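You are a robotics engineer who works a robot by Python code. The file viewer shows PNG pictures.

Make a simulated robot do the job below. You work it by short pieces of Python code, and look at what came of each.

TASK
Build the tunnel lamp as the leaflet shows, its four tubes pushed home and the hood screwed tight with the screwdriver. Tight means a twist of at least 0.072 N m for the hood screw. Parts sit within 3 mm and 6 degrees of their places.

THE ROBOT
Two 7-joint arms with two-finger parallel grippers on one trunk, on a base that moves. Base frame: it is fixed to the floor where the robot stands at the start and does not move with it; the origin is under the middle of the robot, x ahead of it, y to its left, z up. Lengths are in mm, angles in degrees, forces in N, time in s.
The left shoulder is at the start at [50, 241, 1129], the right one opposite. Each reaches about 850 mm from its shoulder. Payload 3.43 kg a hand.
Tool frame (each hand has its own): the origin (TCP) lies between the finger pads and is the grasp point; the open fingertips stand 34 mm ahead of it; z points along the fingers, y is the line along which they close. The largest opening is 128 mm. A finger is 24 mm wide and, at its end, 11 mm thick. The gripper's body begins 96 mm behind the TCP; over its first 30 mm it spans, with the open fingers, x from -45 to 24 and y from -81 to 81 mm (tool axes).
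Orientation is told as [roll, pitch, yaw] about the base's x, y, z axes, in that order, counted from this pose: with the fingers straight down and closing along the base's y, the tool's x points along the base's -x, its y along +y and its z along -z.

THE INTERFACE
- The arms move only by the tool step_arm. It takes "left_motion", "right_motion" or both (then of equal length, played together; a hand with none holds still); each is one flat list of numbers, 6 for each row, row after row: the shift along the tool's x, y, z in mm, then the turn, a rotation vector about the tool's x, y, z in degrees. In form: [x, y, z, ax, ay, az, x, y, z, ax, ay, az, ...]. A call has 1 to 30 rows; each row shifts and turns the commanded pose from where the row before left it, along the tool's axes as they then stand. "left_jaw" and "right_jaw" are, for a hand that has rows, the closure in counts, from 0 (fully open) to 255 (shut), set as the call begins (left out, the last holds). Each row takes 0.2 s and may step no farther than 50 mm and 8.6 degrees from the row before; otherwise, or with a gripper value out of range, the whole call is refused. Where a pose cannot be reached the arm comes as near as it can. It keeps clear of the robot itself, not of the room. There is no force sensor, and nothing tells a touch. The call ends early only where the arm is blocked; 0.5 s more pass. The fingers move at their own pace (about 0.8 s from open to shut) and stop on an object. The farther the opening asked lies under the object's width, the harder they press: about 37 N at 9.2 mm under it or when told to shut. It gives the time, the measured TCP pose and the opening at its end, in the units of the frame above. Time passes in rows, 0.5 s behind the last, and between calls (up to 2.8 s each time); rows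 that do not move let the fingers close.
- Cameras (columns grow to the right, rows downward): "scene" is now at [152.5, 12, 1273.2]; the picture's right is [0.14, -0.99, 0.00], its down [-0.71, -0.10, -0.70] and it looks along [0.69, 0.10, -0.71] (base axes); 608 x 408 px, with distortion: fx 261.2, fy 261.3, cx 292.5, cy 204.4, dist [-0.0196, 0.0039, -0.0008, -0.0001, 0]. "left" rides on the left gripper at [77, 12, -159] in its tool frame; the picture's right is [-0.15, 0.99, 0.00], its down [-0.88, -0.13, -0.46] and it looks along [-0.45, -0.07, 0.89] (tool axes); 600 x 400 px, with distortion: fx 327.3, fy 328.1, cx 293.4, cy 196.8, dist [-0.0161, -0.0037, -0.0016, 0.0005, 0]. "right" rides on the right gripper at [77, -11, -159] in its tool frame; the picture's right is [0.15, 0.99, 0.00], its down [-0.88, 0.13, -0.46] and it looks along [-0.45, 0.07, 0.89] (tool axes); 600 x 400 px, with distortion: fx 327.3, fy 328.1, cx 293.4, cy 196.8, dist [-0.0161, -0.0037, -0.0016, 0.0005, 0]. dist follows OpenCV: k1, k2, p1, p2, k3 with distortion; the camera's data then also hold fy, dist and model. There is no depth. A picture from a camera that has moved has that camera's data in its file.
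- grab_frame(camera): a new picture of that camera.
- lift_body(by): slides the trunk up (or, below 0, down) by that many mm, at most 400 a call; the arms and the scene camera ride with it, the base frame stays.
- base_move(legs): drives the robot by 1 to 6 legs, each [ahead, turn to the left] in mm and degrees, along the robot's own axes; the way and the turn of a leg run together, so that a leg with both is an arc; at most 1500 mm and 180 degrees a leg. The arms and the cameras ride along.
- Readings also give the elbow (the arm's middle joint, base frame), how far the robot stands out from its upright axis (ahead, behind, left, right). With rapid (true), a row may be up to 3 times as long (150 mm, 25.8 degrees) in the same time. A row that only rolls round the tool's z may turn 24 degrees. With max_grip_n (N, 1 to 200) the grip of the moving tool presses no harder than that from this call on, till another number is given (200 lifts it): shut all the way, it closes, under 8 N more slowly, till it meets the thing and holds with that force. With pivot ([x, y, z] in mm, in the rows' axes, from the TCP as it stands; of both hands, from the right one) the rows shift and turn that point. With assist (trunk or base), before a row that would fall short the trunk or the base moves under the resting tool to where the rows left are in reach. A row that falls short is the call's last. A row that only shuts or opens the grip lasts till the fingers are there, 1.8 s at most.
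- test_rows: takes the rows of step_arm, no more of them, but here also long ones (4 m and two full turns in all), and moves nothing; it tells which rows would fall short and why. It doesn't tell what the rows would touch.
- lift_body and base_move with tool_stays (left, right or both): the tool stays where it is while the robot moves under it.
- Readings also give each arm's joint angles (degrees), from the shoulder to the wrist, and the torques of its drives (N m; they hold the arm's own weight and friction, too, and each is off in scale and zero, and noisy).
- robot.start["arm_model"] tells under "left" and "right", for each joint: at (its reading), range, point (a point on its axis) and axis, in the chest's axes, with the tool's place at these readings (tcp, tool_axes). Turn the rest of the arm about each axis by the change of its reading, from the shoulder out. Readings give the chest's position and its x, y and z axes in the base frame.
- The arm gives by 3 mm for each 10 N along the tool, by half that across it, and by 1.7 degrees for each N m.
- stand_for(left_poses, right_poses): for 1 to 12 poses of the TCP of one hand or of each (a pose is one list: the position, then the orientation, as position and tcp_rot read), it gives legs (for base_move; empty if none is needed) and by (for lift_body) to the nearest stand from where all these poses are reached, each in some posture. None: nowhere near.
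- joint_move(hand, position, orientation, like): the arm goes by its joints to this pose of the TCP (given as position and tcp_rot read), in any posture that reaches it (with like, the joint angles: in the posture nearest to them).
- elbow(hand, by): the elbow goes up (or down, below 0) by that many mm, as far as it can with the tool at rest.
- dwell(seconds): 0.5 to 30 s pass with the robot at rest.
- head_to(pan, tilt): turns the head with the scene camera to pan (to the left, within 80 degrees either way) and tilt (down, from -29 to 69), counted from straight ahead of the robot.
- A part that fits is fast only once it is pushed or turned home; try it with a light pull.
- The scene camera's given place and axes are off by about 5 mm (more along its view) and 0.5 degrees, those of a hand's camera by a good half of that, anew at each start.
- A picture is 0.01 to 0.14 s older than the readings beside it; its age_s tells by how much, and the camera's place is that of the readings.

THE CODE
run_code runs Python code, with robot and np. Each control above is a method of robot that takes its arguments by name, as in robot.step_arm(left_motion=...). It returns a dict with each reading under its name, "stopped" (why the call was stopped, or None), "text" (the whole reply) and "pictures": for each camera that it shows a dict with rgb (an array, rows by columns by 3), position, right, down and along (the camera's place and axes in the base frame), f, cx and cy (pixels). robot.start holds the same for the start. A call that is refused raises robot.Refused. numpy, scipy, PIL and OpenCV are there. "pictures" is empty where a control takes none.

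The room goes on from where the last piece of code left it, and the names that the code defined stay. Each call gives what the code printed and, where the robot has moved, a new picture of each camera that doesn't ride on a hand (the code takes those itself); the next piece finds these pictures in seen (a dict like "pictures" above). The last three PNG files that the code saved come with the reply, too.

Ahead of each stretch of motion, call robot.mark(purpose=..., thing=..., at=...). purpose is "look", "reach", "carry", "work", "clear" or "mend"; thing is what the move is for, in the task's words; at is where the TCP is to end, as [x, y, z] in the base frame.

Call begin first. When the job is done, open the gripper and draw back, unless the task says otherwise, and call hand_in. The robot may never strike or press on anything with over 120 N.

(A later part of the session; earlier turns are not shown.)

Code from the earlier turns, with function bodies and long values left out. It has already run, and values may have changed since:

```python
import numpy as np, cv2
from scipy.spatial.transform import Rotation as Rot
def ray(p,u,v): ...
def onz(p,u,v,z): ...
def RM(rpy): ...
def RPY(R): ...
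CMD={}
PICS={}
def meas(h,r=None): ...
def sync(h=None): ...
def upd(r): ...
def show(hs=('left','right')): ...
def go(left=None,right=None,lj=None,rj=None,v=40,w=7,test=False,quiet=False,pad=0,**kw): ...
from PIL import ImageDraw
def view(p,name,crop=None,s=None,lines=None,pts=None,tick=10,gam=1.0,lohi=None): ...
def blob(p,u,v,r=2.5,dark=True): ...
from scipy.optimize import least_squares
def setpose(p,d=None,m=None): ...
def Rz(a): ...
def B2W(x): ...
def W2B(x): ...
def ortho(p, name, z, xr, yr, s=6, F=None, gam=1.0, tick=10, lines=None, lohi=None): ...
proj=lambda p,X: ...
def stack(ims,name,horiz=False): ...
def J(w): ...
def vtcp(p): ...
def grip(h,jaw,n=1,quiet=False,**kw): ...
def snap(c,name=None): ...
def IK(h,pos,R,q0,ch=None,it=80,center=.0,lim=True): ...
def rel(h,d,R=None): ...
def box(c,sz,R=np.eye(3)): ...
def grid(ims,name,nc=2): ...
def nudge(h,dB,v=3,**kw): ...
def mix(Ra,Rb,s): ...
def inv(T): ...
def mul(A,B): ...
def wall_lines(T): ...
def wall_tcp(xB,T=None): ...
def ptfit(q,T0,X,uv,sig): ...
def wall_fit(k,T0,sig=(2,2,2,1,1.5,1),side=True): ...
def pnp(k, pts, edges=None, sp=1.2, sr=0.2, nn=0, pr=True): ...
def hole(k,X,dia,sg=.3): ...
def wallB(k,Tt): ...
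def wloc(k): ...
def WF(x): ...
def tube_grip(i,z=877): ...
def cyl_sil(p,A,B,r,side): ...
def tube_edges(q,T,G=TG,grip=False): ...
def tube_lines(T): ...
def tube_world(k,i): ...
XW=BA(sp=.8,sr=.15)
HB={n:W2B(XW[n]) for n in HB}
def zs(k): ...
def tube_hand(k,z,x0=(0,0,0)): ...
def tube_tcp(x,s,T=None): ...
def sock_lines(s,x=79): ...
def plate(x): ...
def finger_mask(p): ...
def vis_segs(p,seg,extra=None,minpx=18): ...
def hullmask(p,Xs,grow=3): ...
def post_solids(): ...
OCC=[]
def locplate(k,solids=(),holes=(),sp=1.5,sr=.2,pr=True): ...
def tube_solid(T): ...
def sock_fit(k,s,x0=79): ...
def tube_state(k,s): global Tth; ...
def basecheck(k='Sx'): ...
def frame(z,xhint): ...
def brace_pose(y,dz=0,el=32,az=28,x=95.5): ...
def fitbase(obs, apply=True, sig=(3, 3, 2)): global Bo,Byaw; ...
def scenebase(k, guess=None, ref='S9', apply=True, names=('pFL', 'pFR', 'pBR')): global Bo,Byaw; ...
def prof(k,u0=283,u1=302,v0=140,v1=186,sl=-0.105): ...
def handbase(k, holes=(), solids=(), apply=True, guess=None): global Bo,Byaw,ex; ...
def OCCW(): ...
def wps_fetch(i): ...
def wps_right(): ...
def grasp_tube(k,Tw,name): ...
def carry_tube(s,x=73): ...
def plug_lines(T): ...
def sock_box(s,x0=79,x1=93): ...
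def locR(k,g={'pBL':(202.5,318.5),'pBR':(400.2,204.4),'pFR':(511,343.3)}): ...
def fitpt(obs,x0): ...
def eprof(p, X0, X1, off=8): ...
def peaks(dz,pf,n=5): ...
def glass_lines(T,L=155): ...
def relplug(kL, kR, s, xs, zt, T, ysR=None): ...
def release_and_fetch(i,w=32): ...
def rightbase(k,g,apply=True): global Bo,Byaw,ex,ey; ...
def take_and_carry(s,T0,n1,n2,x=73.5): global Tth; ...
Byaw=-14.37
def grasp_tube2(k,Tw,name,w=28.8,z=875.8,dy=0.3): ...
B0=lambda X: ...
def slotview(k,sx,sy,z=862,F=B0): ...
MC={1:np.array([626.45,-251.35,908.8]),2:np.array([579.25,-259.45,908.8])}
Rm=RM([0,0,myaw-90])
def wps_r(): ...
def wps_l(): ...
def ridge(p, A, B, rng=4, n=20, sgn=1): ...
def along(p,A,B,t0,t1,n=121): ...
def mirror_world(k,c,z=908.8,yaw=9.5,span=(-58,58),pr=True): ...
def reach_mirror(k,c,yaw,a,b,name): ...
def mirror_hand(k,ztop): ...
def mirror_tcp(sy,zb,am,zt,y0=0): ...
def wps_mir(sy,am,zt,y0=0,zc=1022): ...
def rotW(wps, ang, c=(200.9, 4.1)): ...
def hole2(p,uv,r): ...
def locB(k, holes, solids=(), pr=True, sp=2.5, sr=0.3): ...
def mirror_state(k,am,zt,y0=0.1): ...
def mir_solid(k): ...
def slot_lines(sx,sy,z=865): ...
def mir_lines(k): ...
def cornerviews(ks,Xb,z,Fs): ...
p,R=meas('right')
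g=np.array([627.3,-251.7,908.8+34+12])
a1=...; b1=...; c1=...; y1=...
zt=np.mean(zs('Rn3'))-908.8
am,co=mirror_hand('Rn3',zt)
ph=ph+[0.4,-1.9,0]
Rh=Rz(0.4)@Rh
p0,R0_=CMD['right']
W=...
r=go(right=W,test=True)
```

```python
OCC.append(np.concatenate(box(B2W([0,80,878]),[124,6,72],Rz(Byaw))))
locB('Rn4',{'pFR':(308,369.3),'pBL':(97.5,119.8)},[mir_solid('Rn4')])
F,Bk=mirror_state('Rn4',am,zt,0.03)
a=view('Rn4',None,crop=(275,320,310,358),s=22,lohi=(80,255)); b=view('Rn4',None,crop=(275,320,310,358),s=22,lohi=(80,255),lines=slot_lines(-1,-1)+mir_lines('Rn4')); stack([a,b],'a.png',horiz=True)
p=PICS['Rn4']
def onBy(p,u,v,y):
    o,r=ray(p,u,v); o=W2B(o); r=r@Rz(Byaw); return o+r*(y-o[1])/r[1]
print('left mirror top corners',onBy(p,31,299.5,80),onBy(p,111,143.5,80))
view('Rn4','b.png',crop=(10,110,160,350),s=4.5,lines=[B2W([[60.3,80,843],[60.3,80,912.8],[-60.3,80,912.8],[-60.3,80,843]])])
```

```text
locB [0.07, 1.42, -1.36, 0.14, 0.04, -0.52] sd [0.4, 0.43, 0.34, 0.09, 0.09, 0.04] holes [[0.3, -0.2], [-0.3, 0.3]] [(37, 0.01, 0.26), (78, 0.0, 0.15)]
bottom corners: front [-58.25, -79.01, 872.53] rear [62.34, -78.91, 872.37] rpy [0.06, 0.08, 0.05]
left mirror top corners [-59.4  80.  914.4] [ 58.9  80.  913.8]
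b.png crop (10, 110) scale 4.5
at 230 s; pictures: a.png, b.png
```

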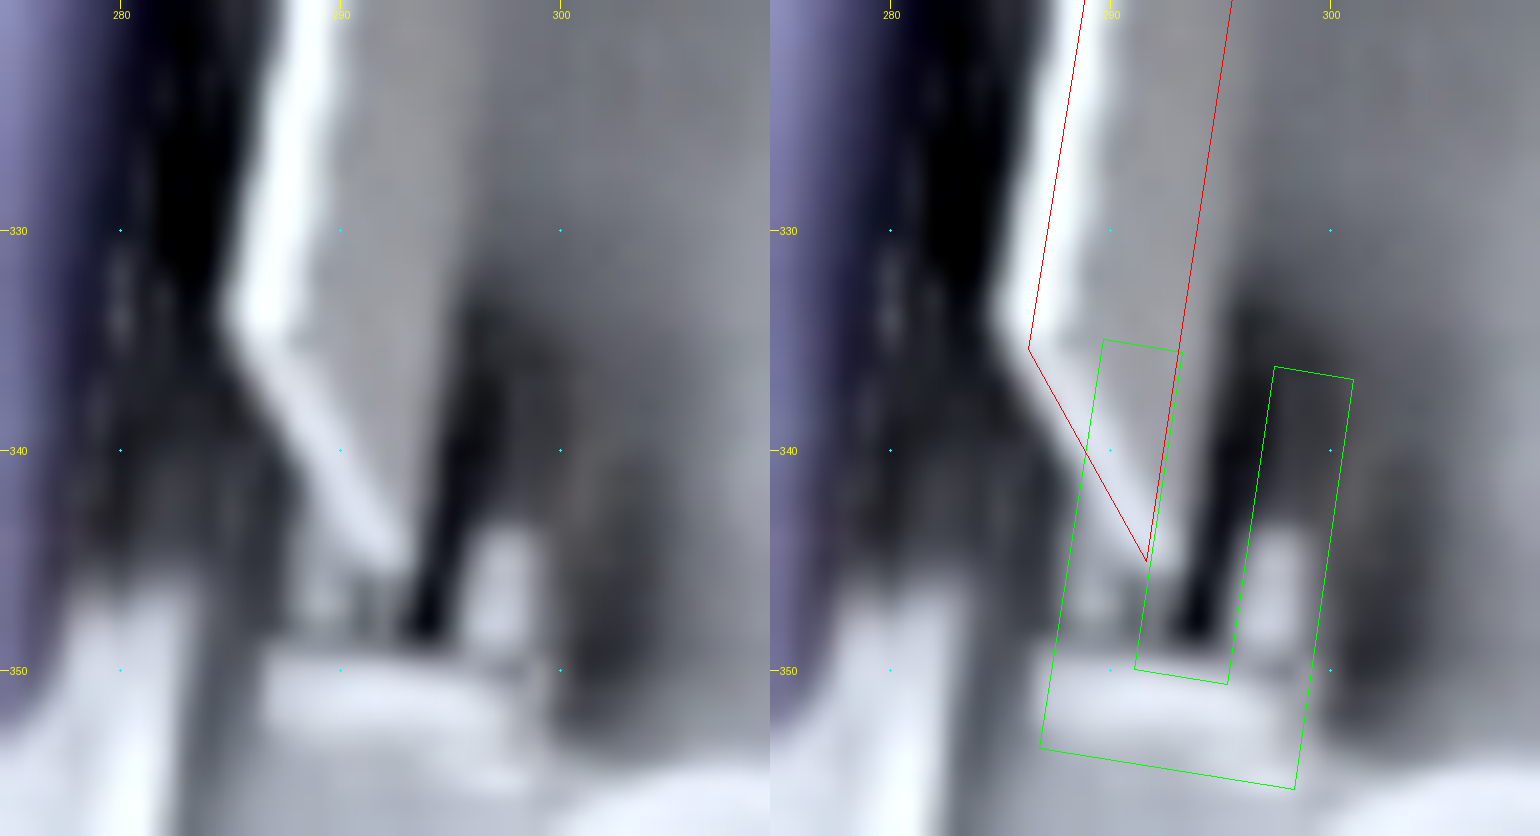

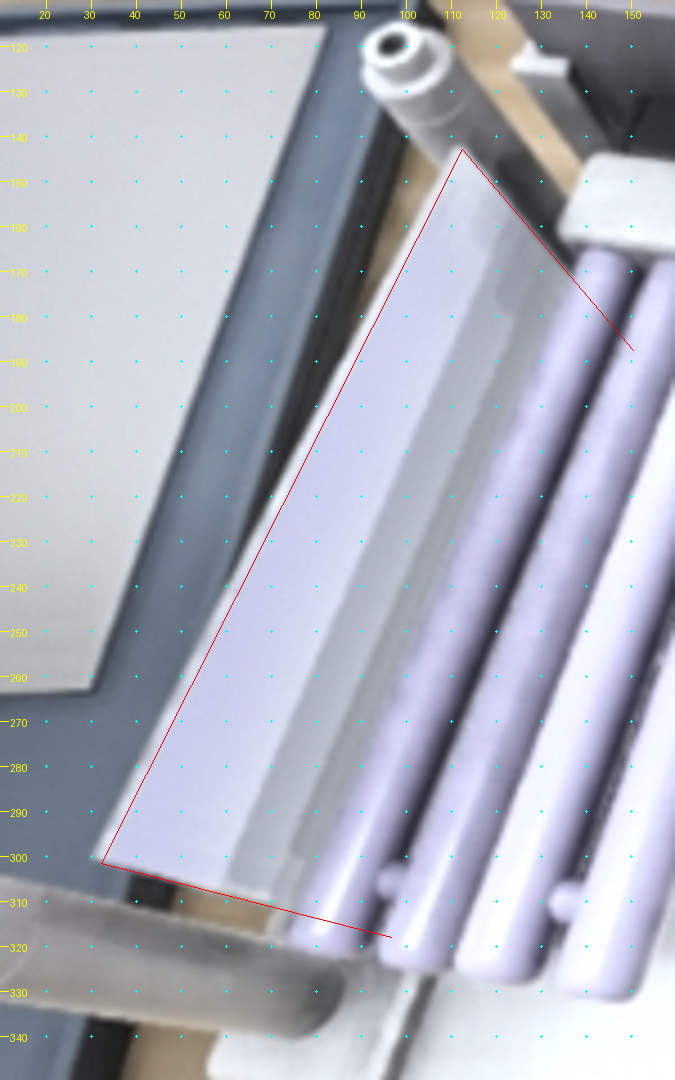

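```python
nudge('right',[-1.0,-0.7,-4.0],v=2); show(['right'])
snap('right','Rn5')
locB('Rn5',{'pFR':(307.5,367.5),'pBL':(93.5,115.8)},[mir_solid('Rn5')])
F,Bk=mirror_state('Rn5',am,zt,0.03)
a=view('Rn5',None,crop=(275,320,310,358),s=22,lohi=(80,255)); b=view('Rn5',None,crop=(275,320,310,358),s=22,lohi=(80,255),lines=slot_lines(-1,-1)+mir_lines('Rn5')); stack([a,b],'a.png',horiz=True)
```

```text
right pos [622.8 -10.9 955.6] rot [ -0.1   0.  -13.9] w 0.6 | meas-cmd [-0.3 -0.   1.3] [-0.1  0.   0.1] 
   q [105.6, 25.3, -108.2, 105.5, -79.1, 75.5, -80.4] tau [14.79, 0.63, 6.32, 0.04, -0.06, 0.05, -0.07]
t 230.9 stopped None chest [198.8, -0.1, 1191.2]
locB [0.92, 1.41, -0.83, 0.18, 0.11, -0.49] sd [0.39, 0.41, 0.34, 0.09, 0.08, 0.04] holes [[0.3, -0.2], [-0.3, 0.3]] [(35, 0.01, 0.21), (85, -0.0, 0.16)]
bottom corners: front [-60.58, -79.93, 868.46] rear [60.02, -79.82, 868.21] rpy [0.1, 0.12, 0.06]
at 231 s; pictures: scene, a.png
```

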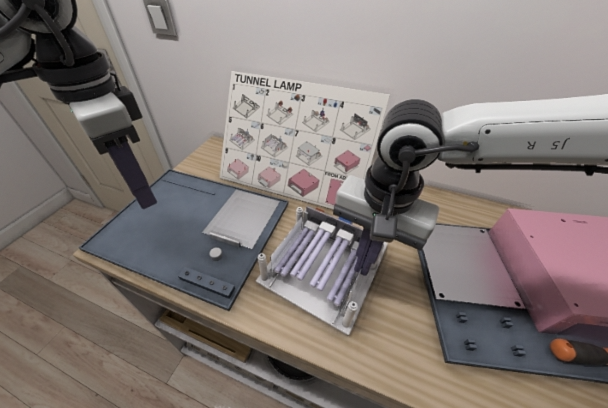

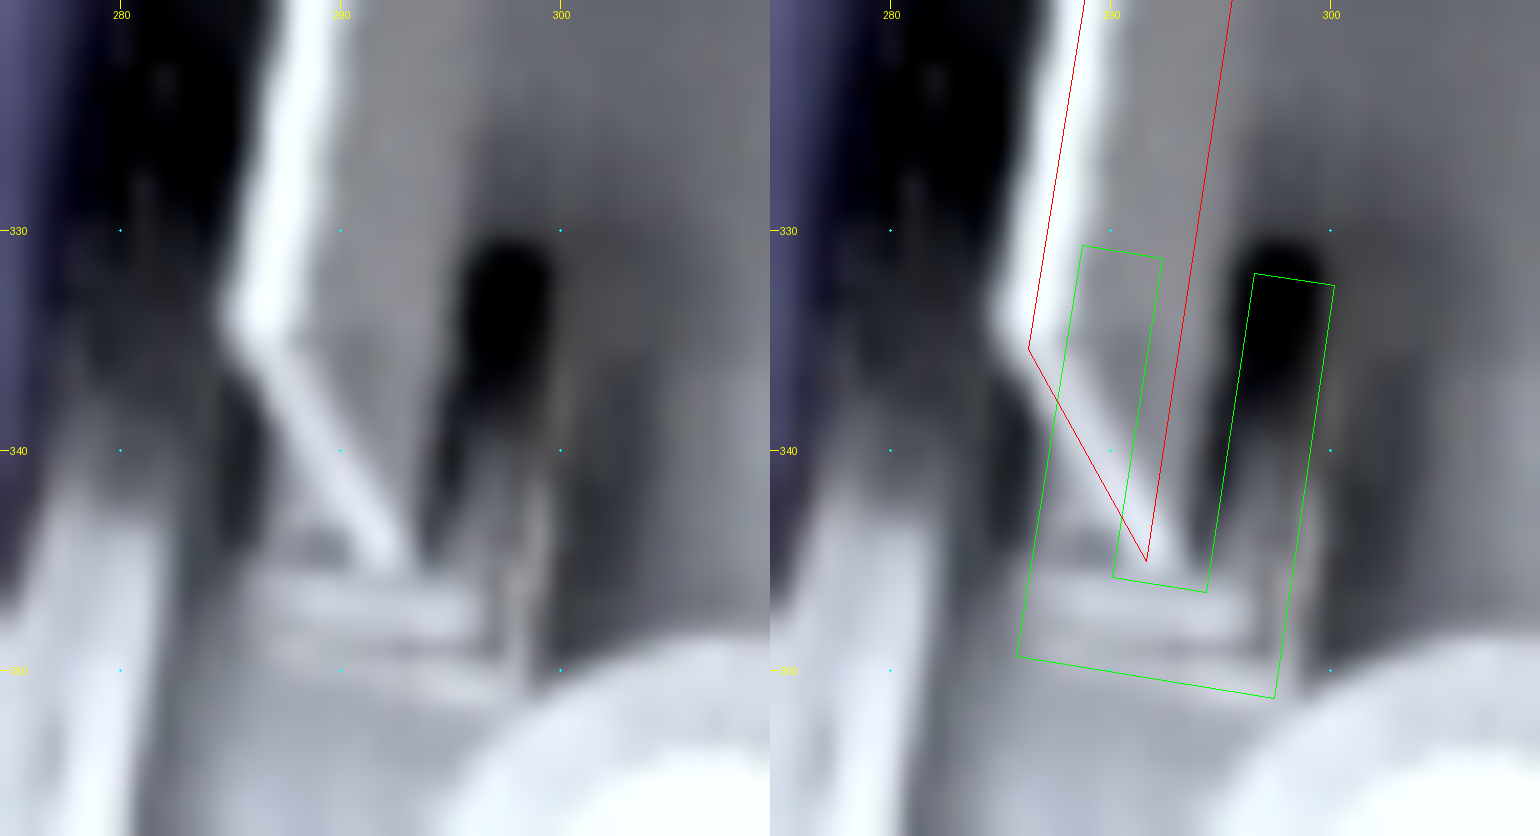

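```python
d=Rz(Byaw)@[0.55,0,0]
go(right=[rel('right',d+[0,0,-0.7])+(0.9,),rel('right',d+[0,0,-8])],v=2.5)
snap('right','Rn6')
locB('Rn6',{'pFR':(308,368),'pBL':(88.5,110.5)},[mir_solid('Rn6')])
F,Bk=mirror_state('Rn6',am,zt,0.03)
a=view('Rn6',None,crop=(275,320,310,358),s=22,lohi=(80,255)); b=view('Rn6',None,crop=(275,320,310,358),s=22,lohi=(80,255),lines=slot_lines(-1,-1)+mir_lines('Rn6')); stack([a,b],'a.png',horiz=True)
```

```text
right pos [623.8  -9.7 946.5] rot [  0.2  -0.2 -14. ] w 0.6 | meas-cmd [0.2 1.3 0.2] [ 0.1 -0.2 -0. ] 
   q [104.8, 25.5, -108.8, 105.8, -80.3, 74.5, -80.0] tau [12.58, -0.22, 5.36, 0.78, 0.43, 0.29, -0.07]
t 232.3 stopped None chest [198.9, 0.0, 1191.2]
locB [0.86, 1.77, 1.17, 0.18, 0.12, -0.56] sd [0.36, 0.39, 0.33, 0.09, 0.08, 0.04] holes [[0.3, -0.3], [-0.4, 0.3]] [(37, 0.01, 0.19), (86, -0.0, 0.17)]
bottom corners: front [-60.17, -80.34, 860.28] rear [60.43, -80.37, 860.53] rpy [0.34, -0.12, -0.01]
at 232 s; pictures: scene, a.png
```

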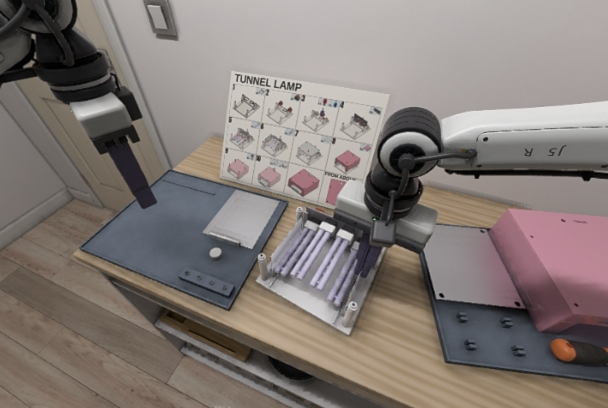

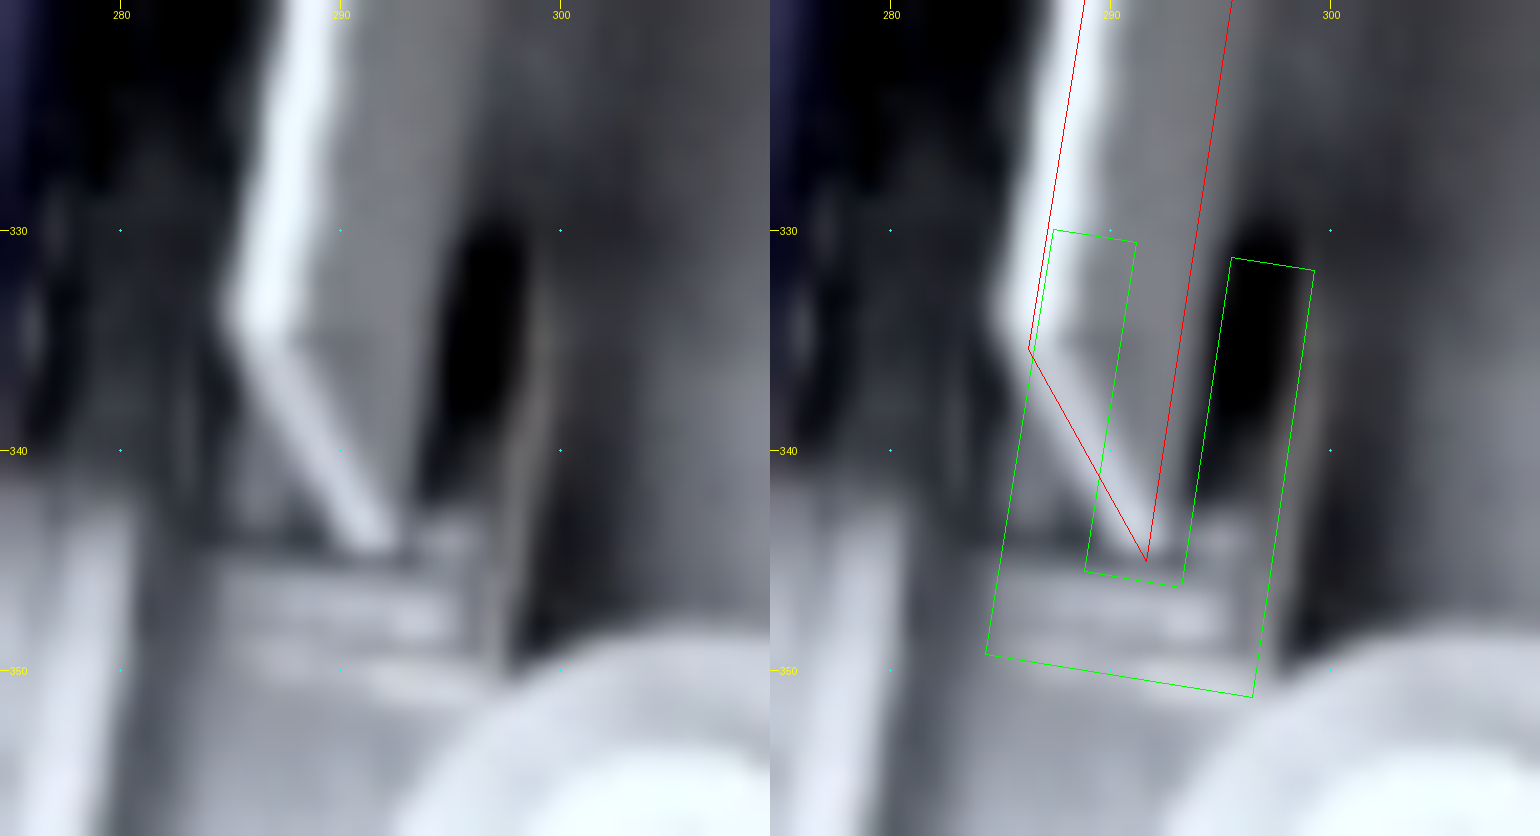

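```python
go(right=[rel('right',[0,0,-21])],v=4.5)
snap('right','Rn7'); print(zs('Rn7'),zs('Rn3'))
view('Rn7','a.png',s=2.4)
```

```text
right pos [624.1  -8.6 929.5] rot [  0.1  -0.1 -14. ] w 0.6 | meas-cmd [0.5 2.4 4.2] [ 0.1 -0.1 -0. ] 
   q [102.9, 24.6, -109.8, 104.8, -82.0, 73.4, -79.8] tau [10.46, -0.95, 4.38, 0.16, -0.18, -0.59, -0.11]
t 233.9 stopped None chest [198.9, -0.1, 1191.4]
[931.  929.5 930.2] [927.  926.  925.9]
a.png crop (0, 0) scale 2.4
at 234 s; pictures: scene, a.png
```

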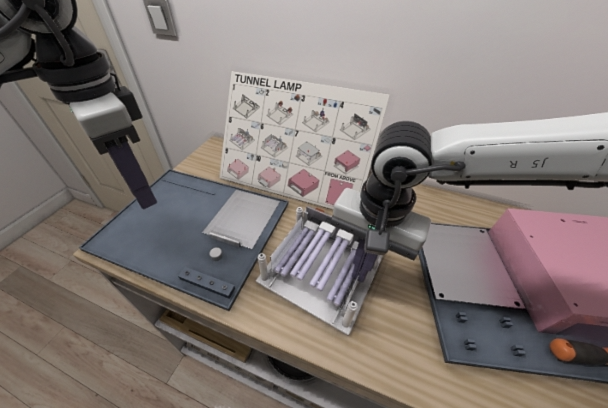

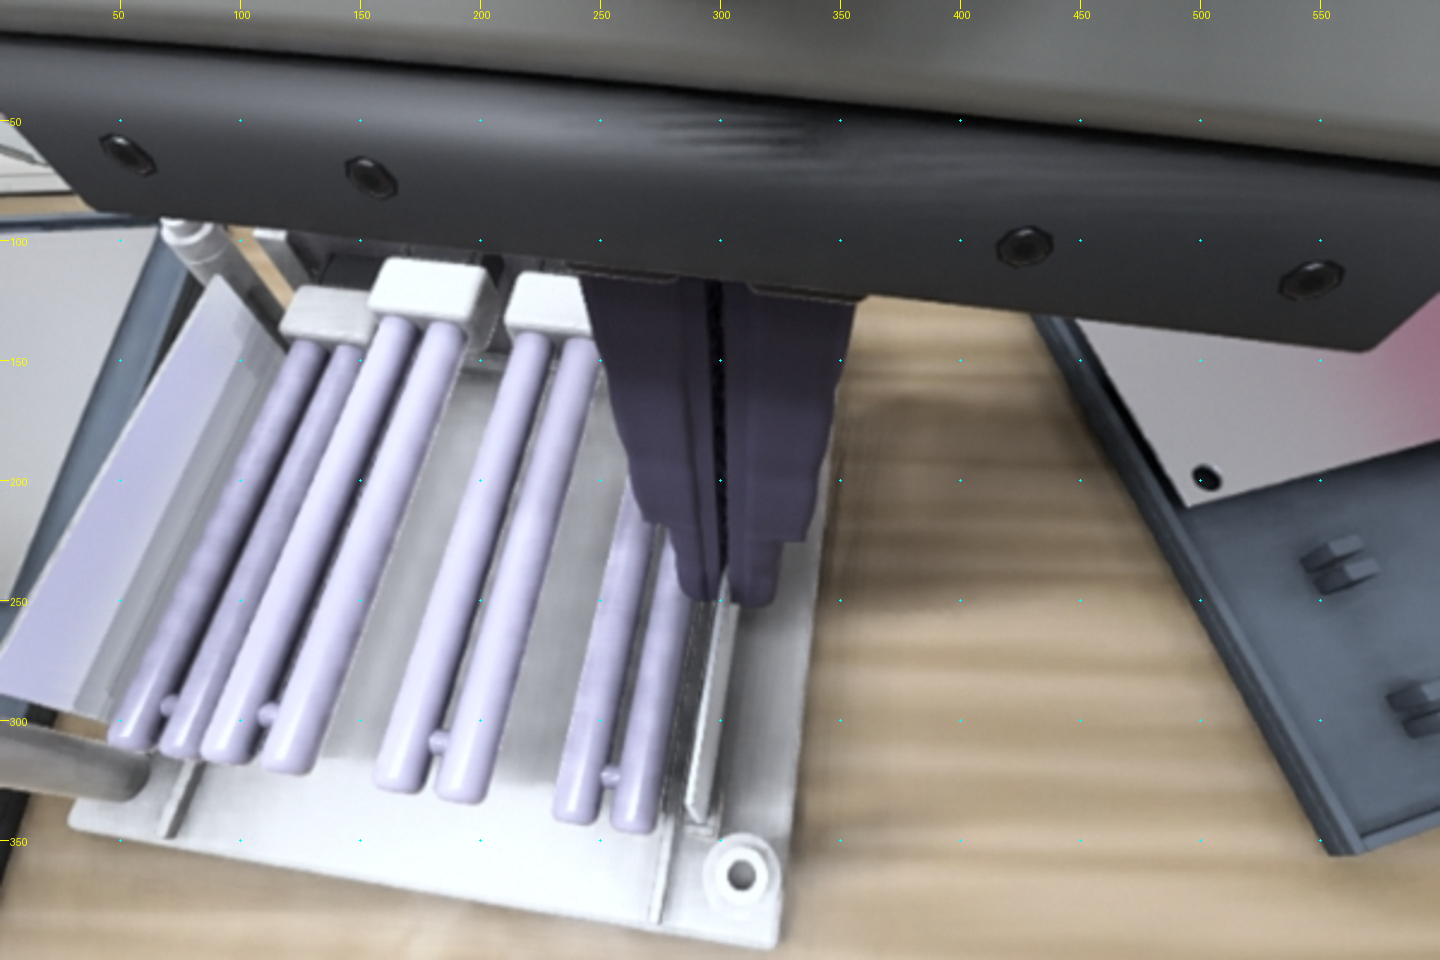

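```python
mFL,mBL,mBR=XW['mFL'],XW['mBL'],XW['mBR']
pyaw=np.degrees(np.arctan2(mBL[1]-mFL[1],mBL[0]-mFL[0])); Pc=(mFL+mBR)/2; print(pyaw,Pc,np.linalg.norm(mBL-mFL),np.linalg.norm(mBR-mBL))
P2W=lambda X:np.array(X,float)@Rz(pyaw).T+[Pc[0],Pc[1],0]
W2P=lambda X:(np.array(X,float)-[Pc[0],Pc[1],0])@Rz(pyaw)
ZP=847.3
def alignP(k,hs):
    p=PICS[k]; setpose(p); d=[]
    for h in hs:
        X=P2W([h[0]*92,h[1]*72,ZP]); r=5*p['f']/np.linalg.norm(X-p['position']); uv=proj(p,X)[0]
        b=blob(p,*uv,r=r*1.5+.5); b=blob(p,*b,r=r*1.25+.5); d.append(X-onz(p,*b,ZP))
    p['position']=p['position']+np.mean(d,0); return np.round(d,1).tolist()
ims=[]
for k in ['Rn2','Rm2','Rn7','Lj8','La8']:
    print(k,alignP(k,[(-1,1)]),np.round(W2P(PICS[k]['position'])))
    im=ortho(k,None,ZP,(-135,-75),(60,100),s=9,F=P2W,tick=5,gam=.6); ImageDraw.Draw(im).text((100,15),k,fill=(255,0,255)); ims.append(im)
for k,hs in (('Rn2',[(1,-1)]),('Rm2',[(1,-1)]),('Rm4',[(1,-1)]),('R2b',[(1,-1)]),('S14',[(1,-1)])):
    print(k,alignP(k,hs),np.round(W2P(PICS[k]['position'])))
    im=ortho(k,None,ZP,(65,125),(-95,-55),s=9,F=P2W,tick=5,gam=.6); ImageDraw.Draw(im).text((100,15),k,fill=(255,0,255)); ims.append(im)
grid(ims,'a.png',nc=5)
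```

```text
9.501904359827485 [ 760.3 -233.6  847.3] 184.32014684621336 144.1694692720294
Rn2 [[-0.4, -1.0, 0.0]] [-146.   79. 1083.]
Rm2 [[0.2, -1.2, 0.0]] [-194.   79. 1084.]
Rn7 [[0.0, 0.4, 0.0]] [-171.  264. 1087.]
Lj8 [[-1.0, -1.1, 0.0]] [-117.  286. 1070.]
La8 [[1.3, -0.6, 0.0]] [ -47.  240. 1075.]
Rn2 [[-0.5, -0.7, 0.0]] [-146.   79. 1083.]
Rm2 [[-0.2, -0.4, 0.0]] [-194.   79. 1084.]
Rm4 [[-1.0, -0.3, 0.0]] [-194.   79. 1143.]
R2b [[1.6, 0.1, 0.0]] [-220. -112. 1299.]
S14 [[-0.4, -1.0, 0.0]] [-366.  311. 1278.]
at 234 s; pictures: a.png
```

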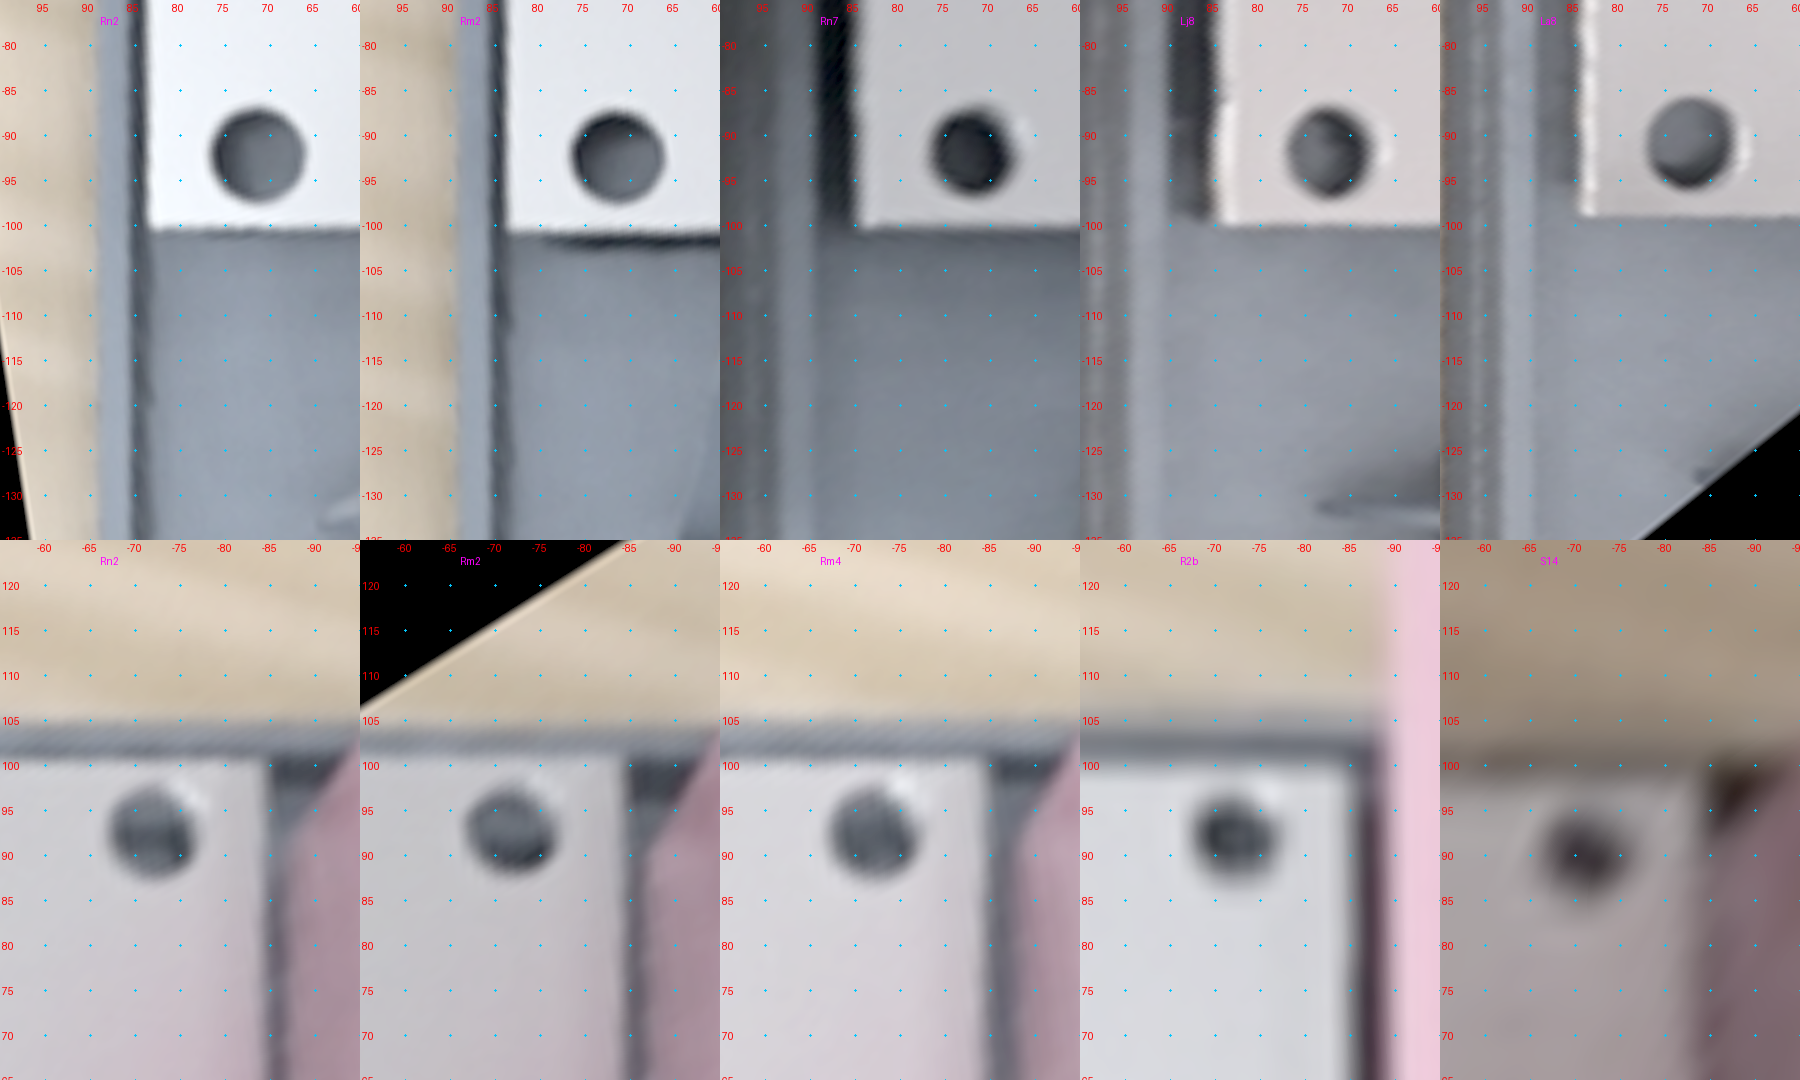

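```python
print(robot.start['text'][:1500] if 'text' in robot.start else list(robot.start.keys()))
def P(pos,yaw,pitch=0): return list(np.round(pos,1))+[0,pitch,yaw]
Lpick=P(P2W([112.5,0,877]),pyaw-180); Rpick=P(P2W([-112.5,0,877]),pyaw-180)
Lpl=P(B2W([0,112.5,952]),Byaw-90); Rpl=P(B2W([0,-112.5,952]),Byaw-90)
Lpick,Rpick,Lpl,Rpl=[[float(v) for v in a] for a in (Lpick,Rpick,Lpl,Rpl)]
print(robot.stand_for(left_poses=[Lpick],right_poses=[Rpick])['text'])
print(robot.stand_for(left_poses=[Lpick,Lpl],right_poses=[Rpick,Rpl])['text'])
snap('left','Ln2')
a=view('Lm0',None,crop=(380,180,600,400),s=3.6,gam=.6); b=view('Ln2',None,crop=(380,180,600,400),s=3.6,gam=.6); stack([a,b],'a.png',horiz=True)
view('S0','b.png',s=2,gam=.7); view('S17','c.png',s=2,gam=.7)
```

```text
clock: 0.0
left_position: [341.4, 277.0, 1166.8]
left_tcp_rot: [0.1, -0.1, 0.0]
left_grip_width: 128.1
left_joint angles: [-10.0, 134.4, 40.3, 105.4, -40.9, 97.4, -140.9]
left_joint torques: [5.9, 5.47, 4.19, -5.25, 0.0, 0.06, 0.05]
left_elbow: [102.9, 454.9, 1349.8]
right_position: [299.5, -61.3, 1074.7]
right_tcp_rot: [0.0, 0.0, 0.1]
right_grip_width: 127.9
right_joint angles: [100.0, 20.4, -62.9, 116.0, -66.6, 112.4, -77.4]
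right_joint torques: [12.2, 0.27, 5.27, -0.6, -0.09, 0.07, 0.0]
right_elbow: [339.2, -329.2, 1188.1]
trunk travel left (down, up): [-300.0, 101.0]
robot x, y, heading: [0.6, -3.9, -0.1]
stands out: [404.0, 280.0, 529.0, 397.0]
chest position: [1.1, -0.7, 1129.4]
chest axes: [[1.0, 0.0, 0.0], [0.0, 1.0, 0.0], [0.0, 0.0, 1.0]]
head pan, tilt: [8.3, 45.5]
legs: None
by: None
legs: None
by: None
b.png crop (0, 0) scale 2
c.png crop (0, 0) scale 2
at 234 s; pictures: scene, a.png, b.png, c.png
```

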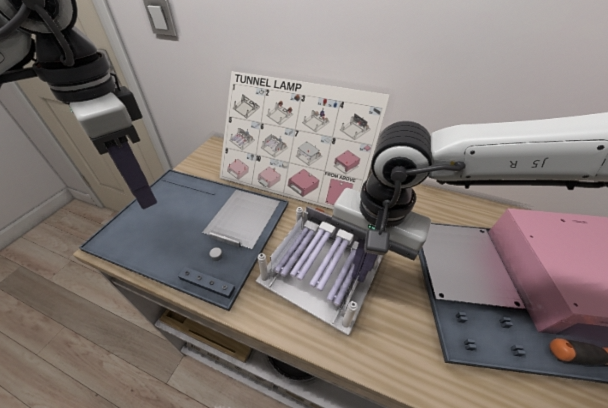

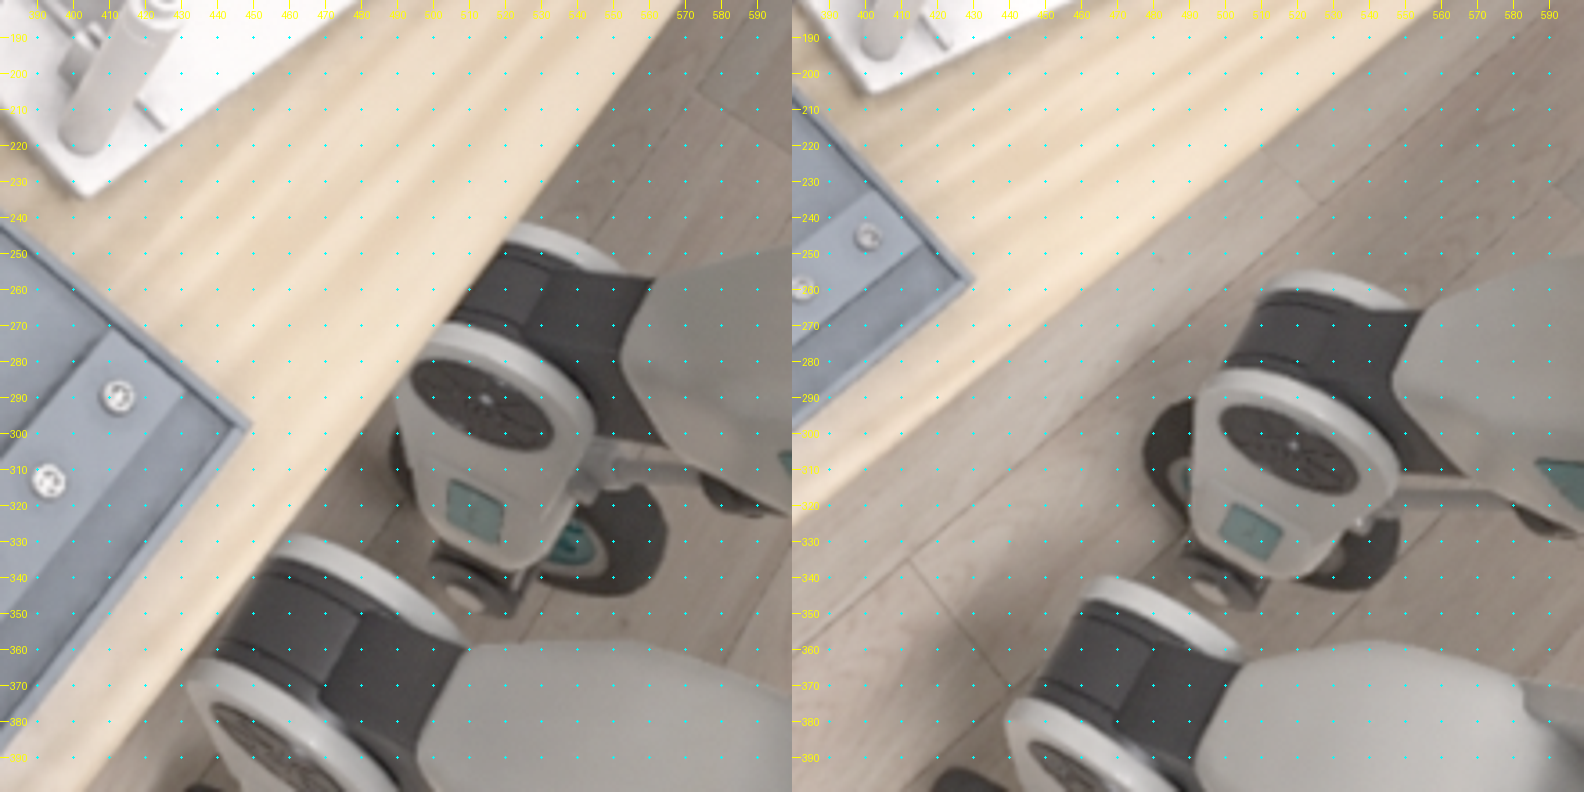

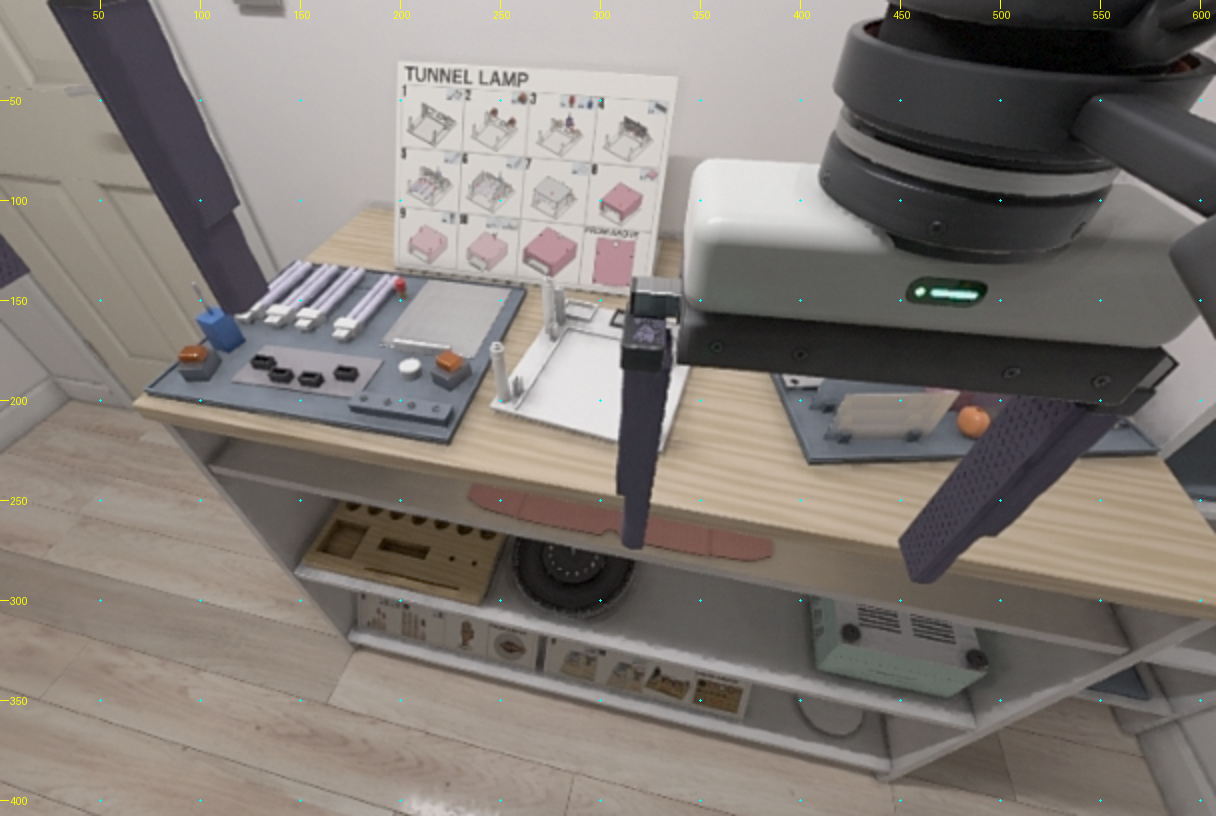

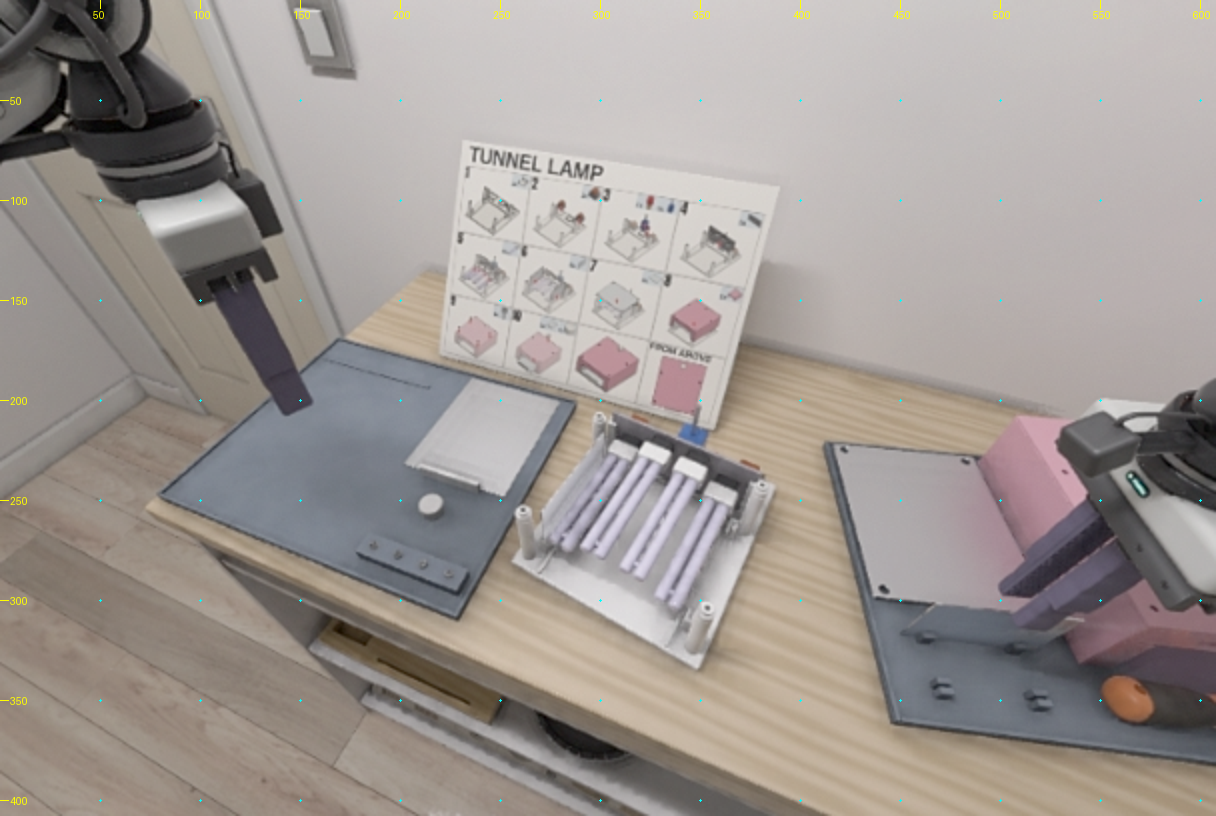

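```python
def sym(k,uvR,uvL,c,h):
    p=PICS[k]; Wd=lambda x:np.array(x)@Rz(h).T+[c[0],c[1],0]
    s=least_squares(lambda x:np.r_[proj(p,Wd([x[0],-x[1],x[2]]))[0]-uvR,proj(p,Wd(x))[0]-uvL],[150,100,500]); print(k,np.round(s.x),np.round(s.fun,1)); return s.x
sym('Lm0',(508,270.5),(463,330),(200,0),0)
sym('Ln2',(507,283),(468,341),(199,0),9.1)
for k,pts,h in (('Ln2',[(492,290),(477,305),(548,330)],9.1),):
    for z in (100,450,500,550): print(z,[np.round((onz(PICS[k],*uv,z)-[199,0,0])@Rz(h)) for uv in pts])
print('shelf floor corners',onz(PICS['S0'],175,324,0),onz(PICS['S0'],445,390,0),onz(PICS['S17'],183,355,0))
print('table corners',onz(PICS['S0'],66,203,836),onz(PICS['S0'],600,300,836),onz(PICS['S0'],580,225,836))
for pose in ([1000,0,900,0,0,0],[871,-215,877,0,0,0],[871,-215,877,0,0,-170]):
    print(pose,robot.stand_for(left_poses=[pose])['text'].replace('\n',' '))
print(robot.stand_for(right_poses=[Rpick])['text'].replace('\n',' '))
```

```text
Lm0 [173.  88. 447.] [-3.9 -2.3  3.6  2.1]
Ln2 [147.  86. 466.] [-2.1 -1.2  1.9  1.1]
100 [array([  60., -242.,  100.]), array([  75., -163.,  100.]), array([-140., -243.,  100.])]
450 [array([157., -57., 450.]), array([168.,  -2., 450.]), array([ 19., -57., 450.])]
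500 [array([171., -30., 500.]), array([182.,  21., 500.]), array([ 42., -31., 500.])]
550 [array([185.,  -4., 550.]), array([195.,  44., 550.]), array([ 65.,  -4., 550.])]
shelf floor corners [535.  626.6   0. ] [ 434.7 -578.7    0. ] [531.3 618.3   0. ]
table corners [512.2 612.8 836. ] [ 421.3 -501.4  836. ] [ 607.5 -577.6  836. ]
[1000, 0, 900, 0, 0, 0] legs: [[0.0, -90.0], [-75.0, 0.0]] by: 0.0
[871, -215, 877, 0, 0, 0] legs: [[0.0, 63.4], [-167.7, 0.0], [0.0, -153.4]] by: 0.0
[871, -215, 877, 0, 0, -170] legs: [[0.0, 63.4], [-167.7, 0.0], [0.0, -153.4]] by: 0.0
legs: [] by: 0.0
at 234 s; pictures: scene
```

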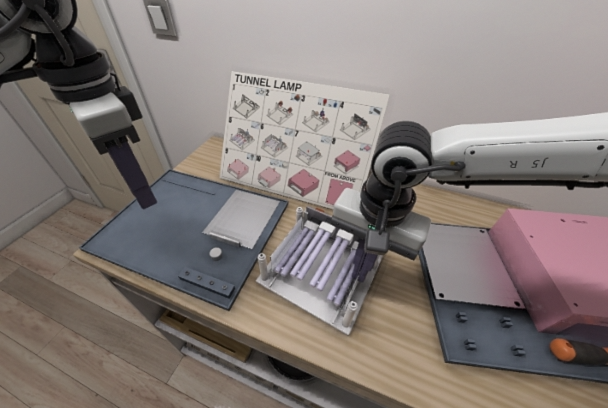

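```python
Rx=lambda a:Rot.from_euler('x',a,degrees=True).as_matrix()
Ry=lambda a:Rot.from_euler('y',a,degrees=True).as_matrix()
def hands_plate(lam=35,tau=3,gapL=0,gapR=0,dL=3.5,dR=6.0):
    # hand poses in the plate's frame (origin: centre of its underside)
    RL=Ry(tau)@Rx(-lam)@RM([0,0,0]); RR=Ry(-1.5)@RM([0,0,180])
    cor=np.array([12,0,34.]); s=np.sign((RL@[0,1,0])[2]); cor[1]=-s*12.2
    pL=np.array([100.5+gapL,-3,-dL])-RL@cor
    pR=np.array([-100.5-gapR,0,-dR])-RR@[12,0,34]
    return (pL,RL),(pR,RR)
Tpick=(P2W([0,0,845.8]),Rz(pyaw)); Tpl=(B2W([0,0,920]),Rz(Byaw+90))
HL,HR=hands_plate(); print(HL[0],HL[1],HR[0],HR[1])
def chh(h,z=1191,c=(198.9,0)): return (np.array([c[0],c[1],z]),Rz(h))
qL=[91,16,-85,85,-90,95,-125]; qR=[105,25,-108,105,-80,75,-40]
for h in (-24,-28,-32):
  for lam in (25,35):
    HL,HR=hands_plate(lam); a=IK('left',*mul(Tpick,HL),qL,chh(h),center=8); b=IK('right',*mul(Tpick,HR),[100,10,-100,60,-80,80,30],chh(h),center=8)
    print(h,lam,np.round(a[0]),round(a[1],1),'|',np.round(b[0]),round(b[1],1))
HL,HR=hands_plate(35)
for h in (-8,-4,0,5):
    a=IK('left',*mul(Tpl,HL),[91,60,-85,120,-90,80,-40],chh(h),center=8); b=IK('right',*mul(Tpl,HR),qR,chh(h),center=8)
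    print('place',h,np.round(a[0]),round(a[1],1),'|',np.round(b[0]),round(b[1],1))
```

```text
[114.3   6.5  30.7] [[-1.  -0.  -0. ]
 [ 0.   0.8 -0.6]
 [ 0.1 -0.6 -0.8]] [-113.4    0.    27.7] [[ 1. -0.  0.]
 [-0. -1.  0.]
 [ 0. -0. -1.]]
-24 25 [  78.    0.  -73.   15.  -89.   66. -137.] 6.7 | [  90.   14. -105.   77.  -88.   74.   29.] 0.0
-24 35 [  74.   11.  -73.   32.  -84.   59. -135.] 0.0 | [  90.   14. -105.   77.  -88.   74.   29.] 0.0
-28 25 [  78.   10.  -77.   26.  -86.   66. -131.] 0.0 | [  89.    8. -104.   71.  -87.   75.   25.] 0.0
-28 35 [  72.   21.  -73.   44.  -85.   57. -128.] 0.0 | [  89.    8. -104.   71.  -87.   75.   25.] 0.0
-32 25 [  76.   21.  -78.   40.  -87.   65. -124.] 0.0 | [  88.    2. -103.   65.  -87.   76.   22.] 0.0
-32 35 [  71.   30.  -74.   53.  -86.   56. -124.] 0.0 | [  88.    2. -103.   65.  -87.   76.   22.] 0.0
place -8 [  81.   73.  -91.  138. -130.   66.  -23.] 0.0 | [ 102.   10. -105.   94.  -79.   75.   -2.] 0.0
place -4 [  81.   67.  -92.  134. -129.   66.  -24.] 0.0 | [ 103.   15. -106.   98.  -79.   74.    1.] 0.0
place 0 [  82.   60.  -92.  131. -128.   66.  -25.] 0.0 | [ 104.   20. -107.  103.  -80.   74.    4.] 0.0
place 5 [  83.   53.  -92.  126. -127.   65.  -27.] 0.0 | [ 104.   27. -108.  108.  -81.   74.    7.] 0.0
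at 234 s; pictures: none, as the robot has not moved
```

```python
p,R=meas('right')
robot.mark(purpose='clear',thing='side mirror',at=(p+[0,0,80]).tolist())
go(right=[(p+[-0.3,-1,-0.3],R)],v=8,quiet=True)
grip('right',J(15))
p0,R0_=CMD['right']; pl0,Rl0=CMD['left']
Wr=[(p0+[0,0,26],R0_,14),(p0+[20,0,75],Rz(-35)@R0_)]
Wl=[(pl0+[40,-25,-10],Rz(55)@Rl0)]
r=go(left=Wl,right=Wr,test=True)
if 'every row' in r['text']:
    go(left=Wl,right=Wr,quiet=True)
    snap('scene','S18'); snap('right','Rn8')
    robot.mark(purpose='reach',thing='top plate',at=mul(Tpick,HR)[0].tolist())
    r=upd(robot.base_move(legs=[[0,-37.3]])); sync(); show(); print(r['robot x, y, heading'],r['stopped'])
    view('S18','a.png',crop=(240,190,420,340),s=6); view('Rn8','b.png',s=2)
```

```text
right width 15.7 None t 235.2
10 every row is in reach
left pos [ 736.1    8.4 1061.7] rot [  0.3  -0.2 -15.7] w 28.2 | meas-cmd [0. 0. 0.] [0. 0. 0.] 
   q [96.2, 51.6, -78.9, 98.8, -83.9, 105.3, -117.9] tau [10.23, 0.08, 6.55, -0.16, 0.02, -0.04, 0.02]
right pos [ 539.7 -285.3 1002.3] rot [  0.1  -0.1 -87.6] w 15.7 | meas-cmd [0. 0. 0.] [0. 0. 0.] 
   q [111.9, 24.6, -108.0, 100.5, -71.9, 78.5, -51.0] tau [13.81, 0.01, 5.65, -1.15, 0.01, 0.13, 0.03]
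t 240.0 stopped None chest [200.3, 0.1, 1189.6]
[201.0, -1.0, -29.5] None
a.png crop (240, 190) scale 6
b.png crop (0, 0) scale 2
at 240 s; pictures: scene, a.png, b.png
```

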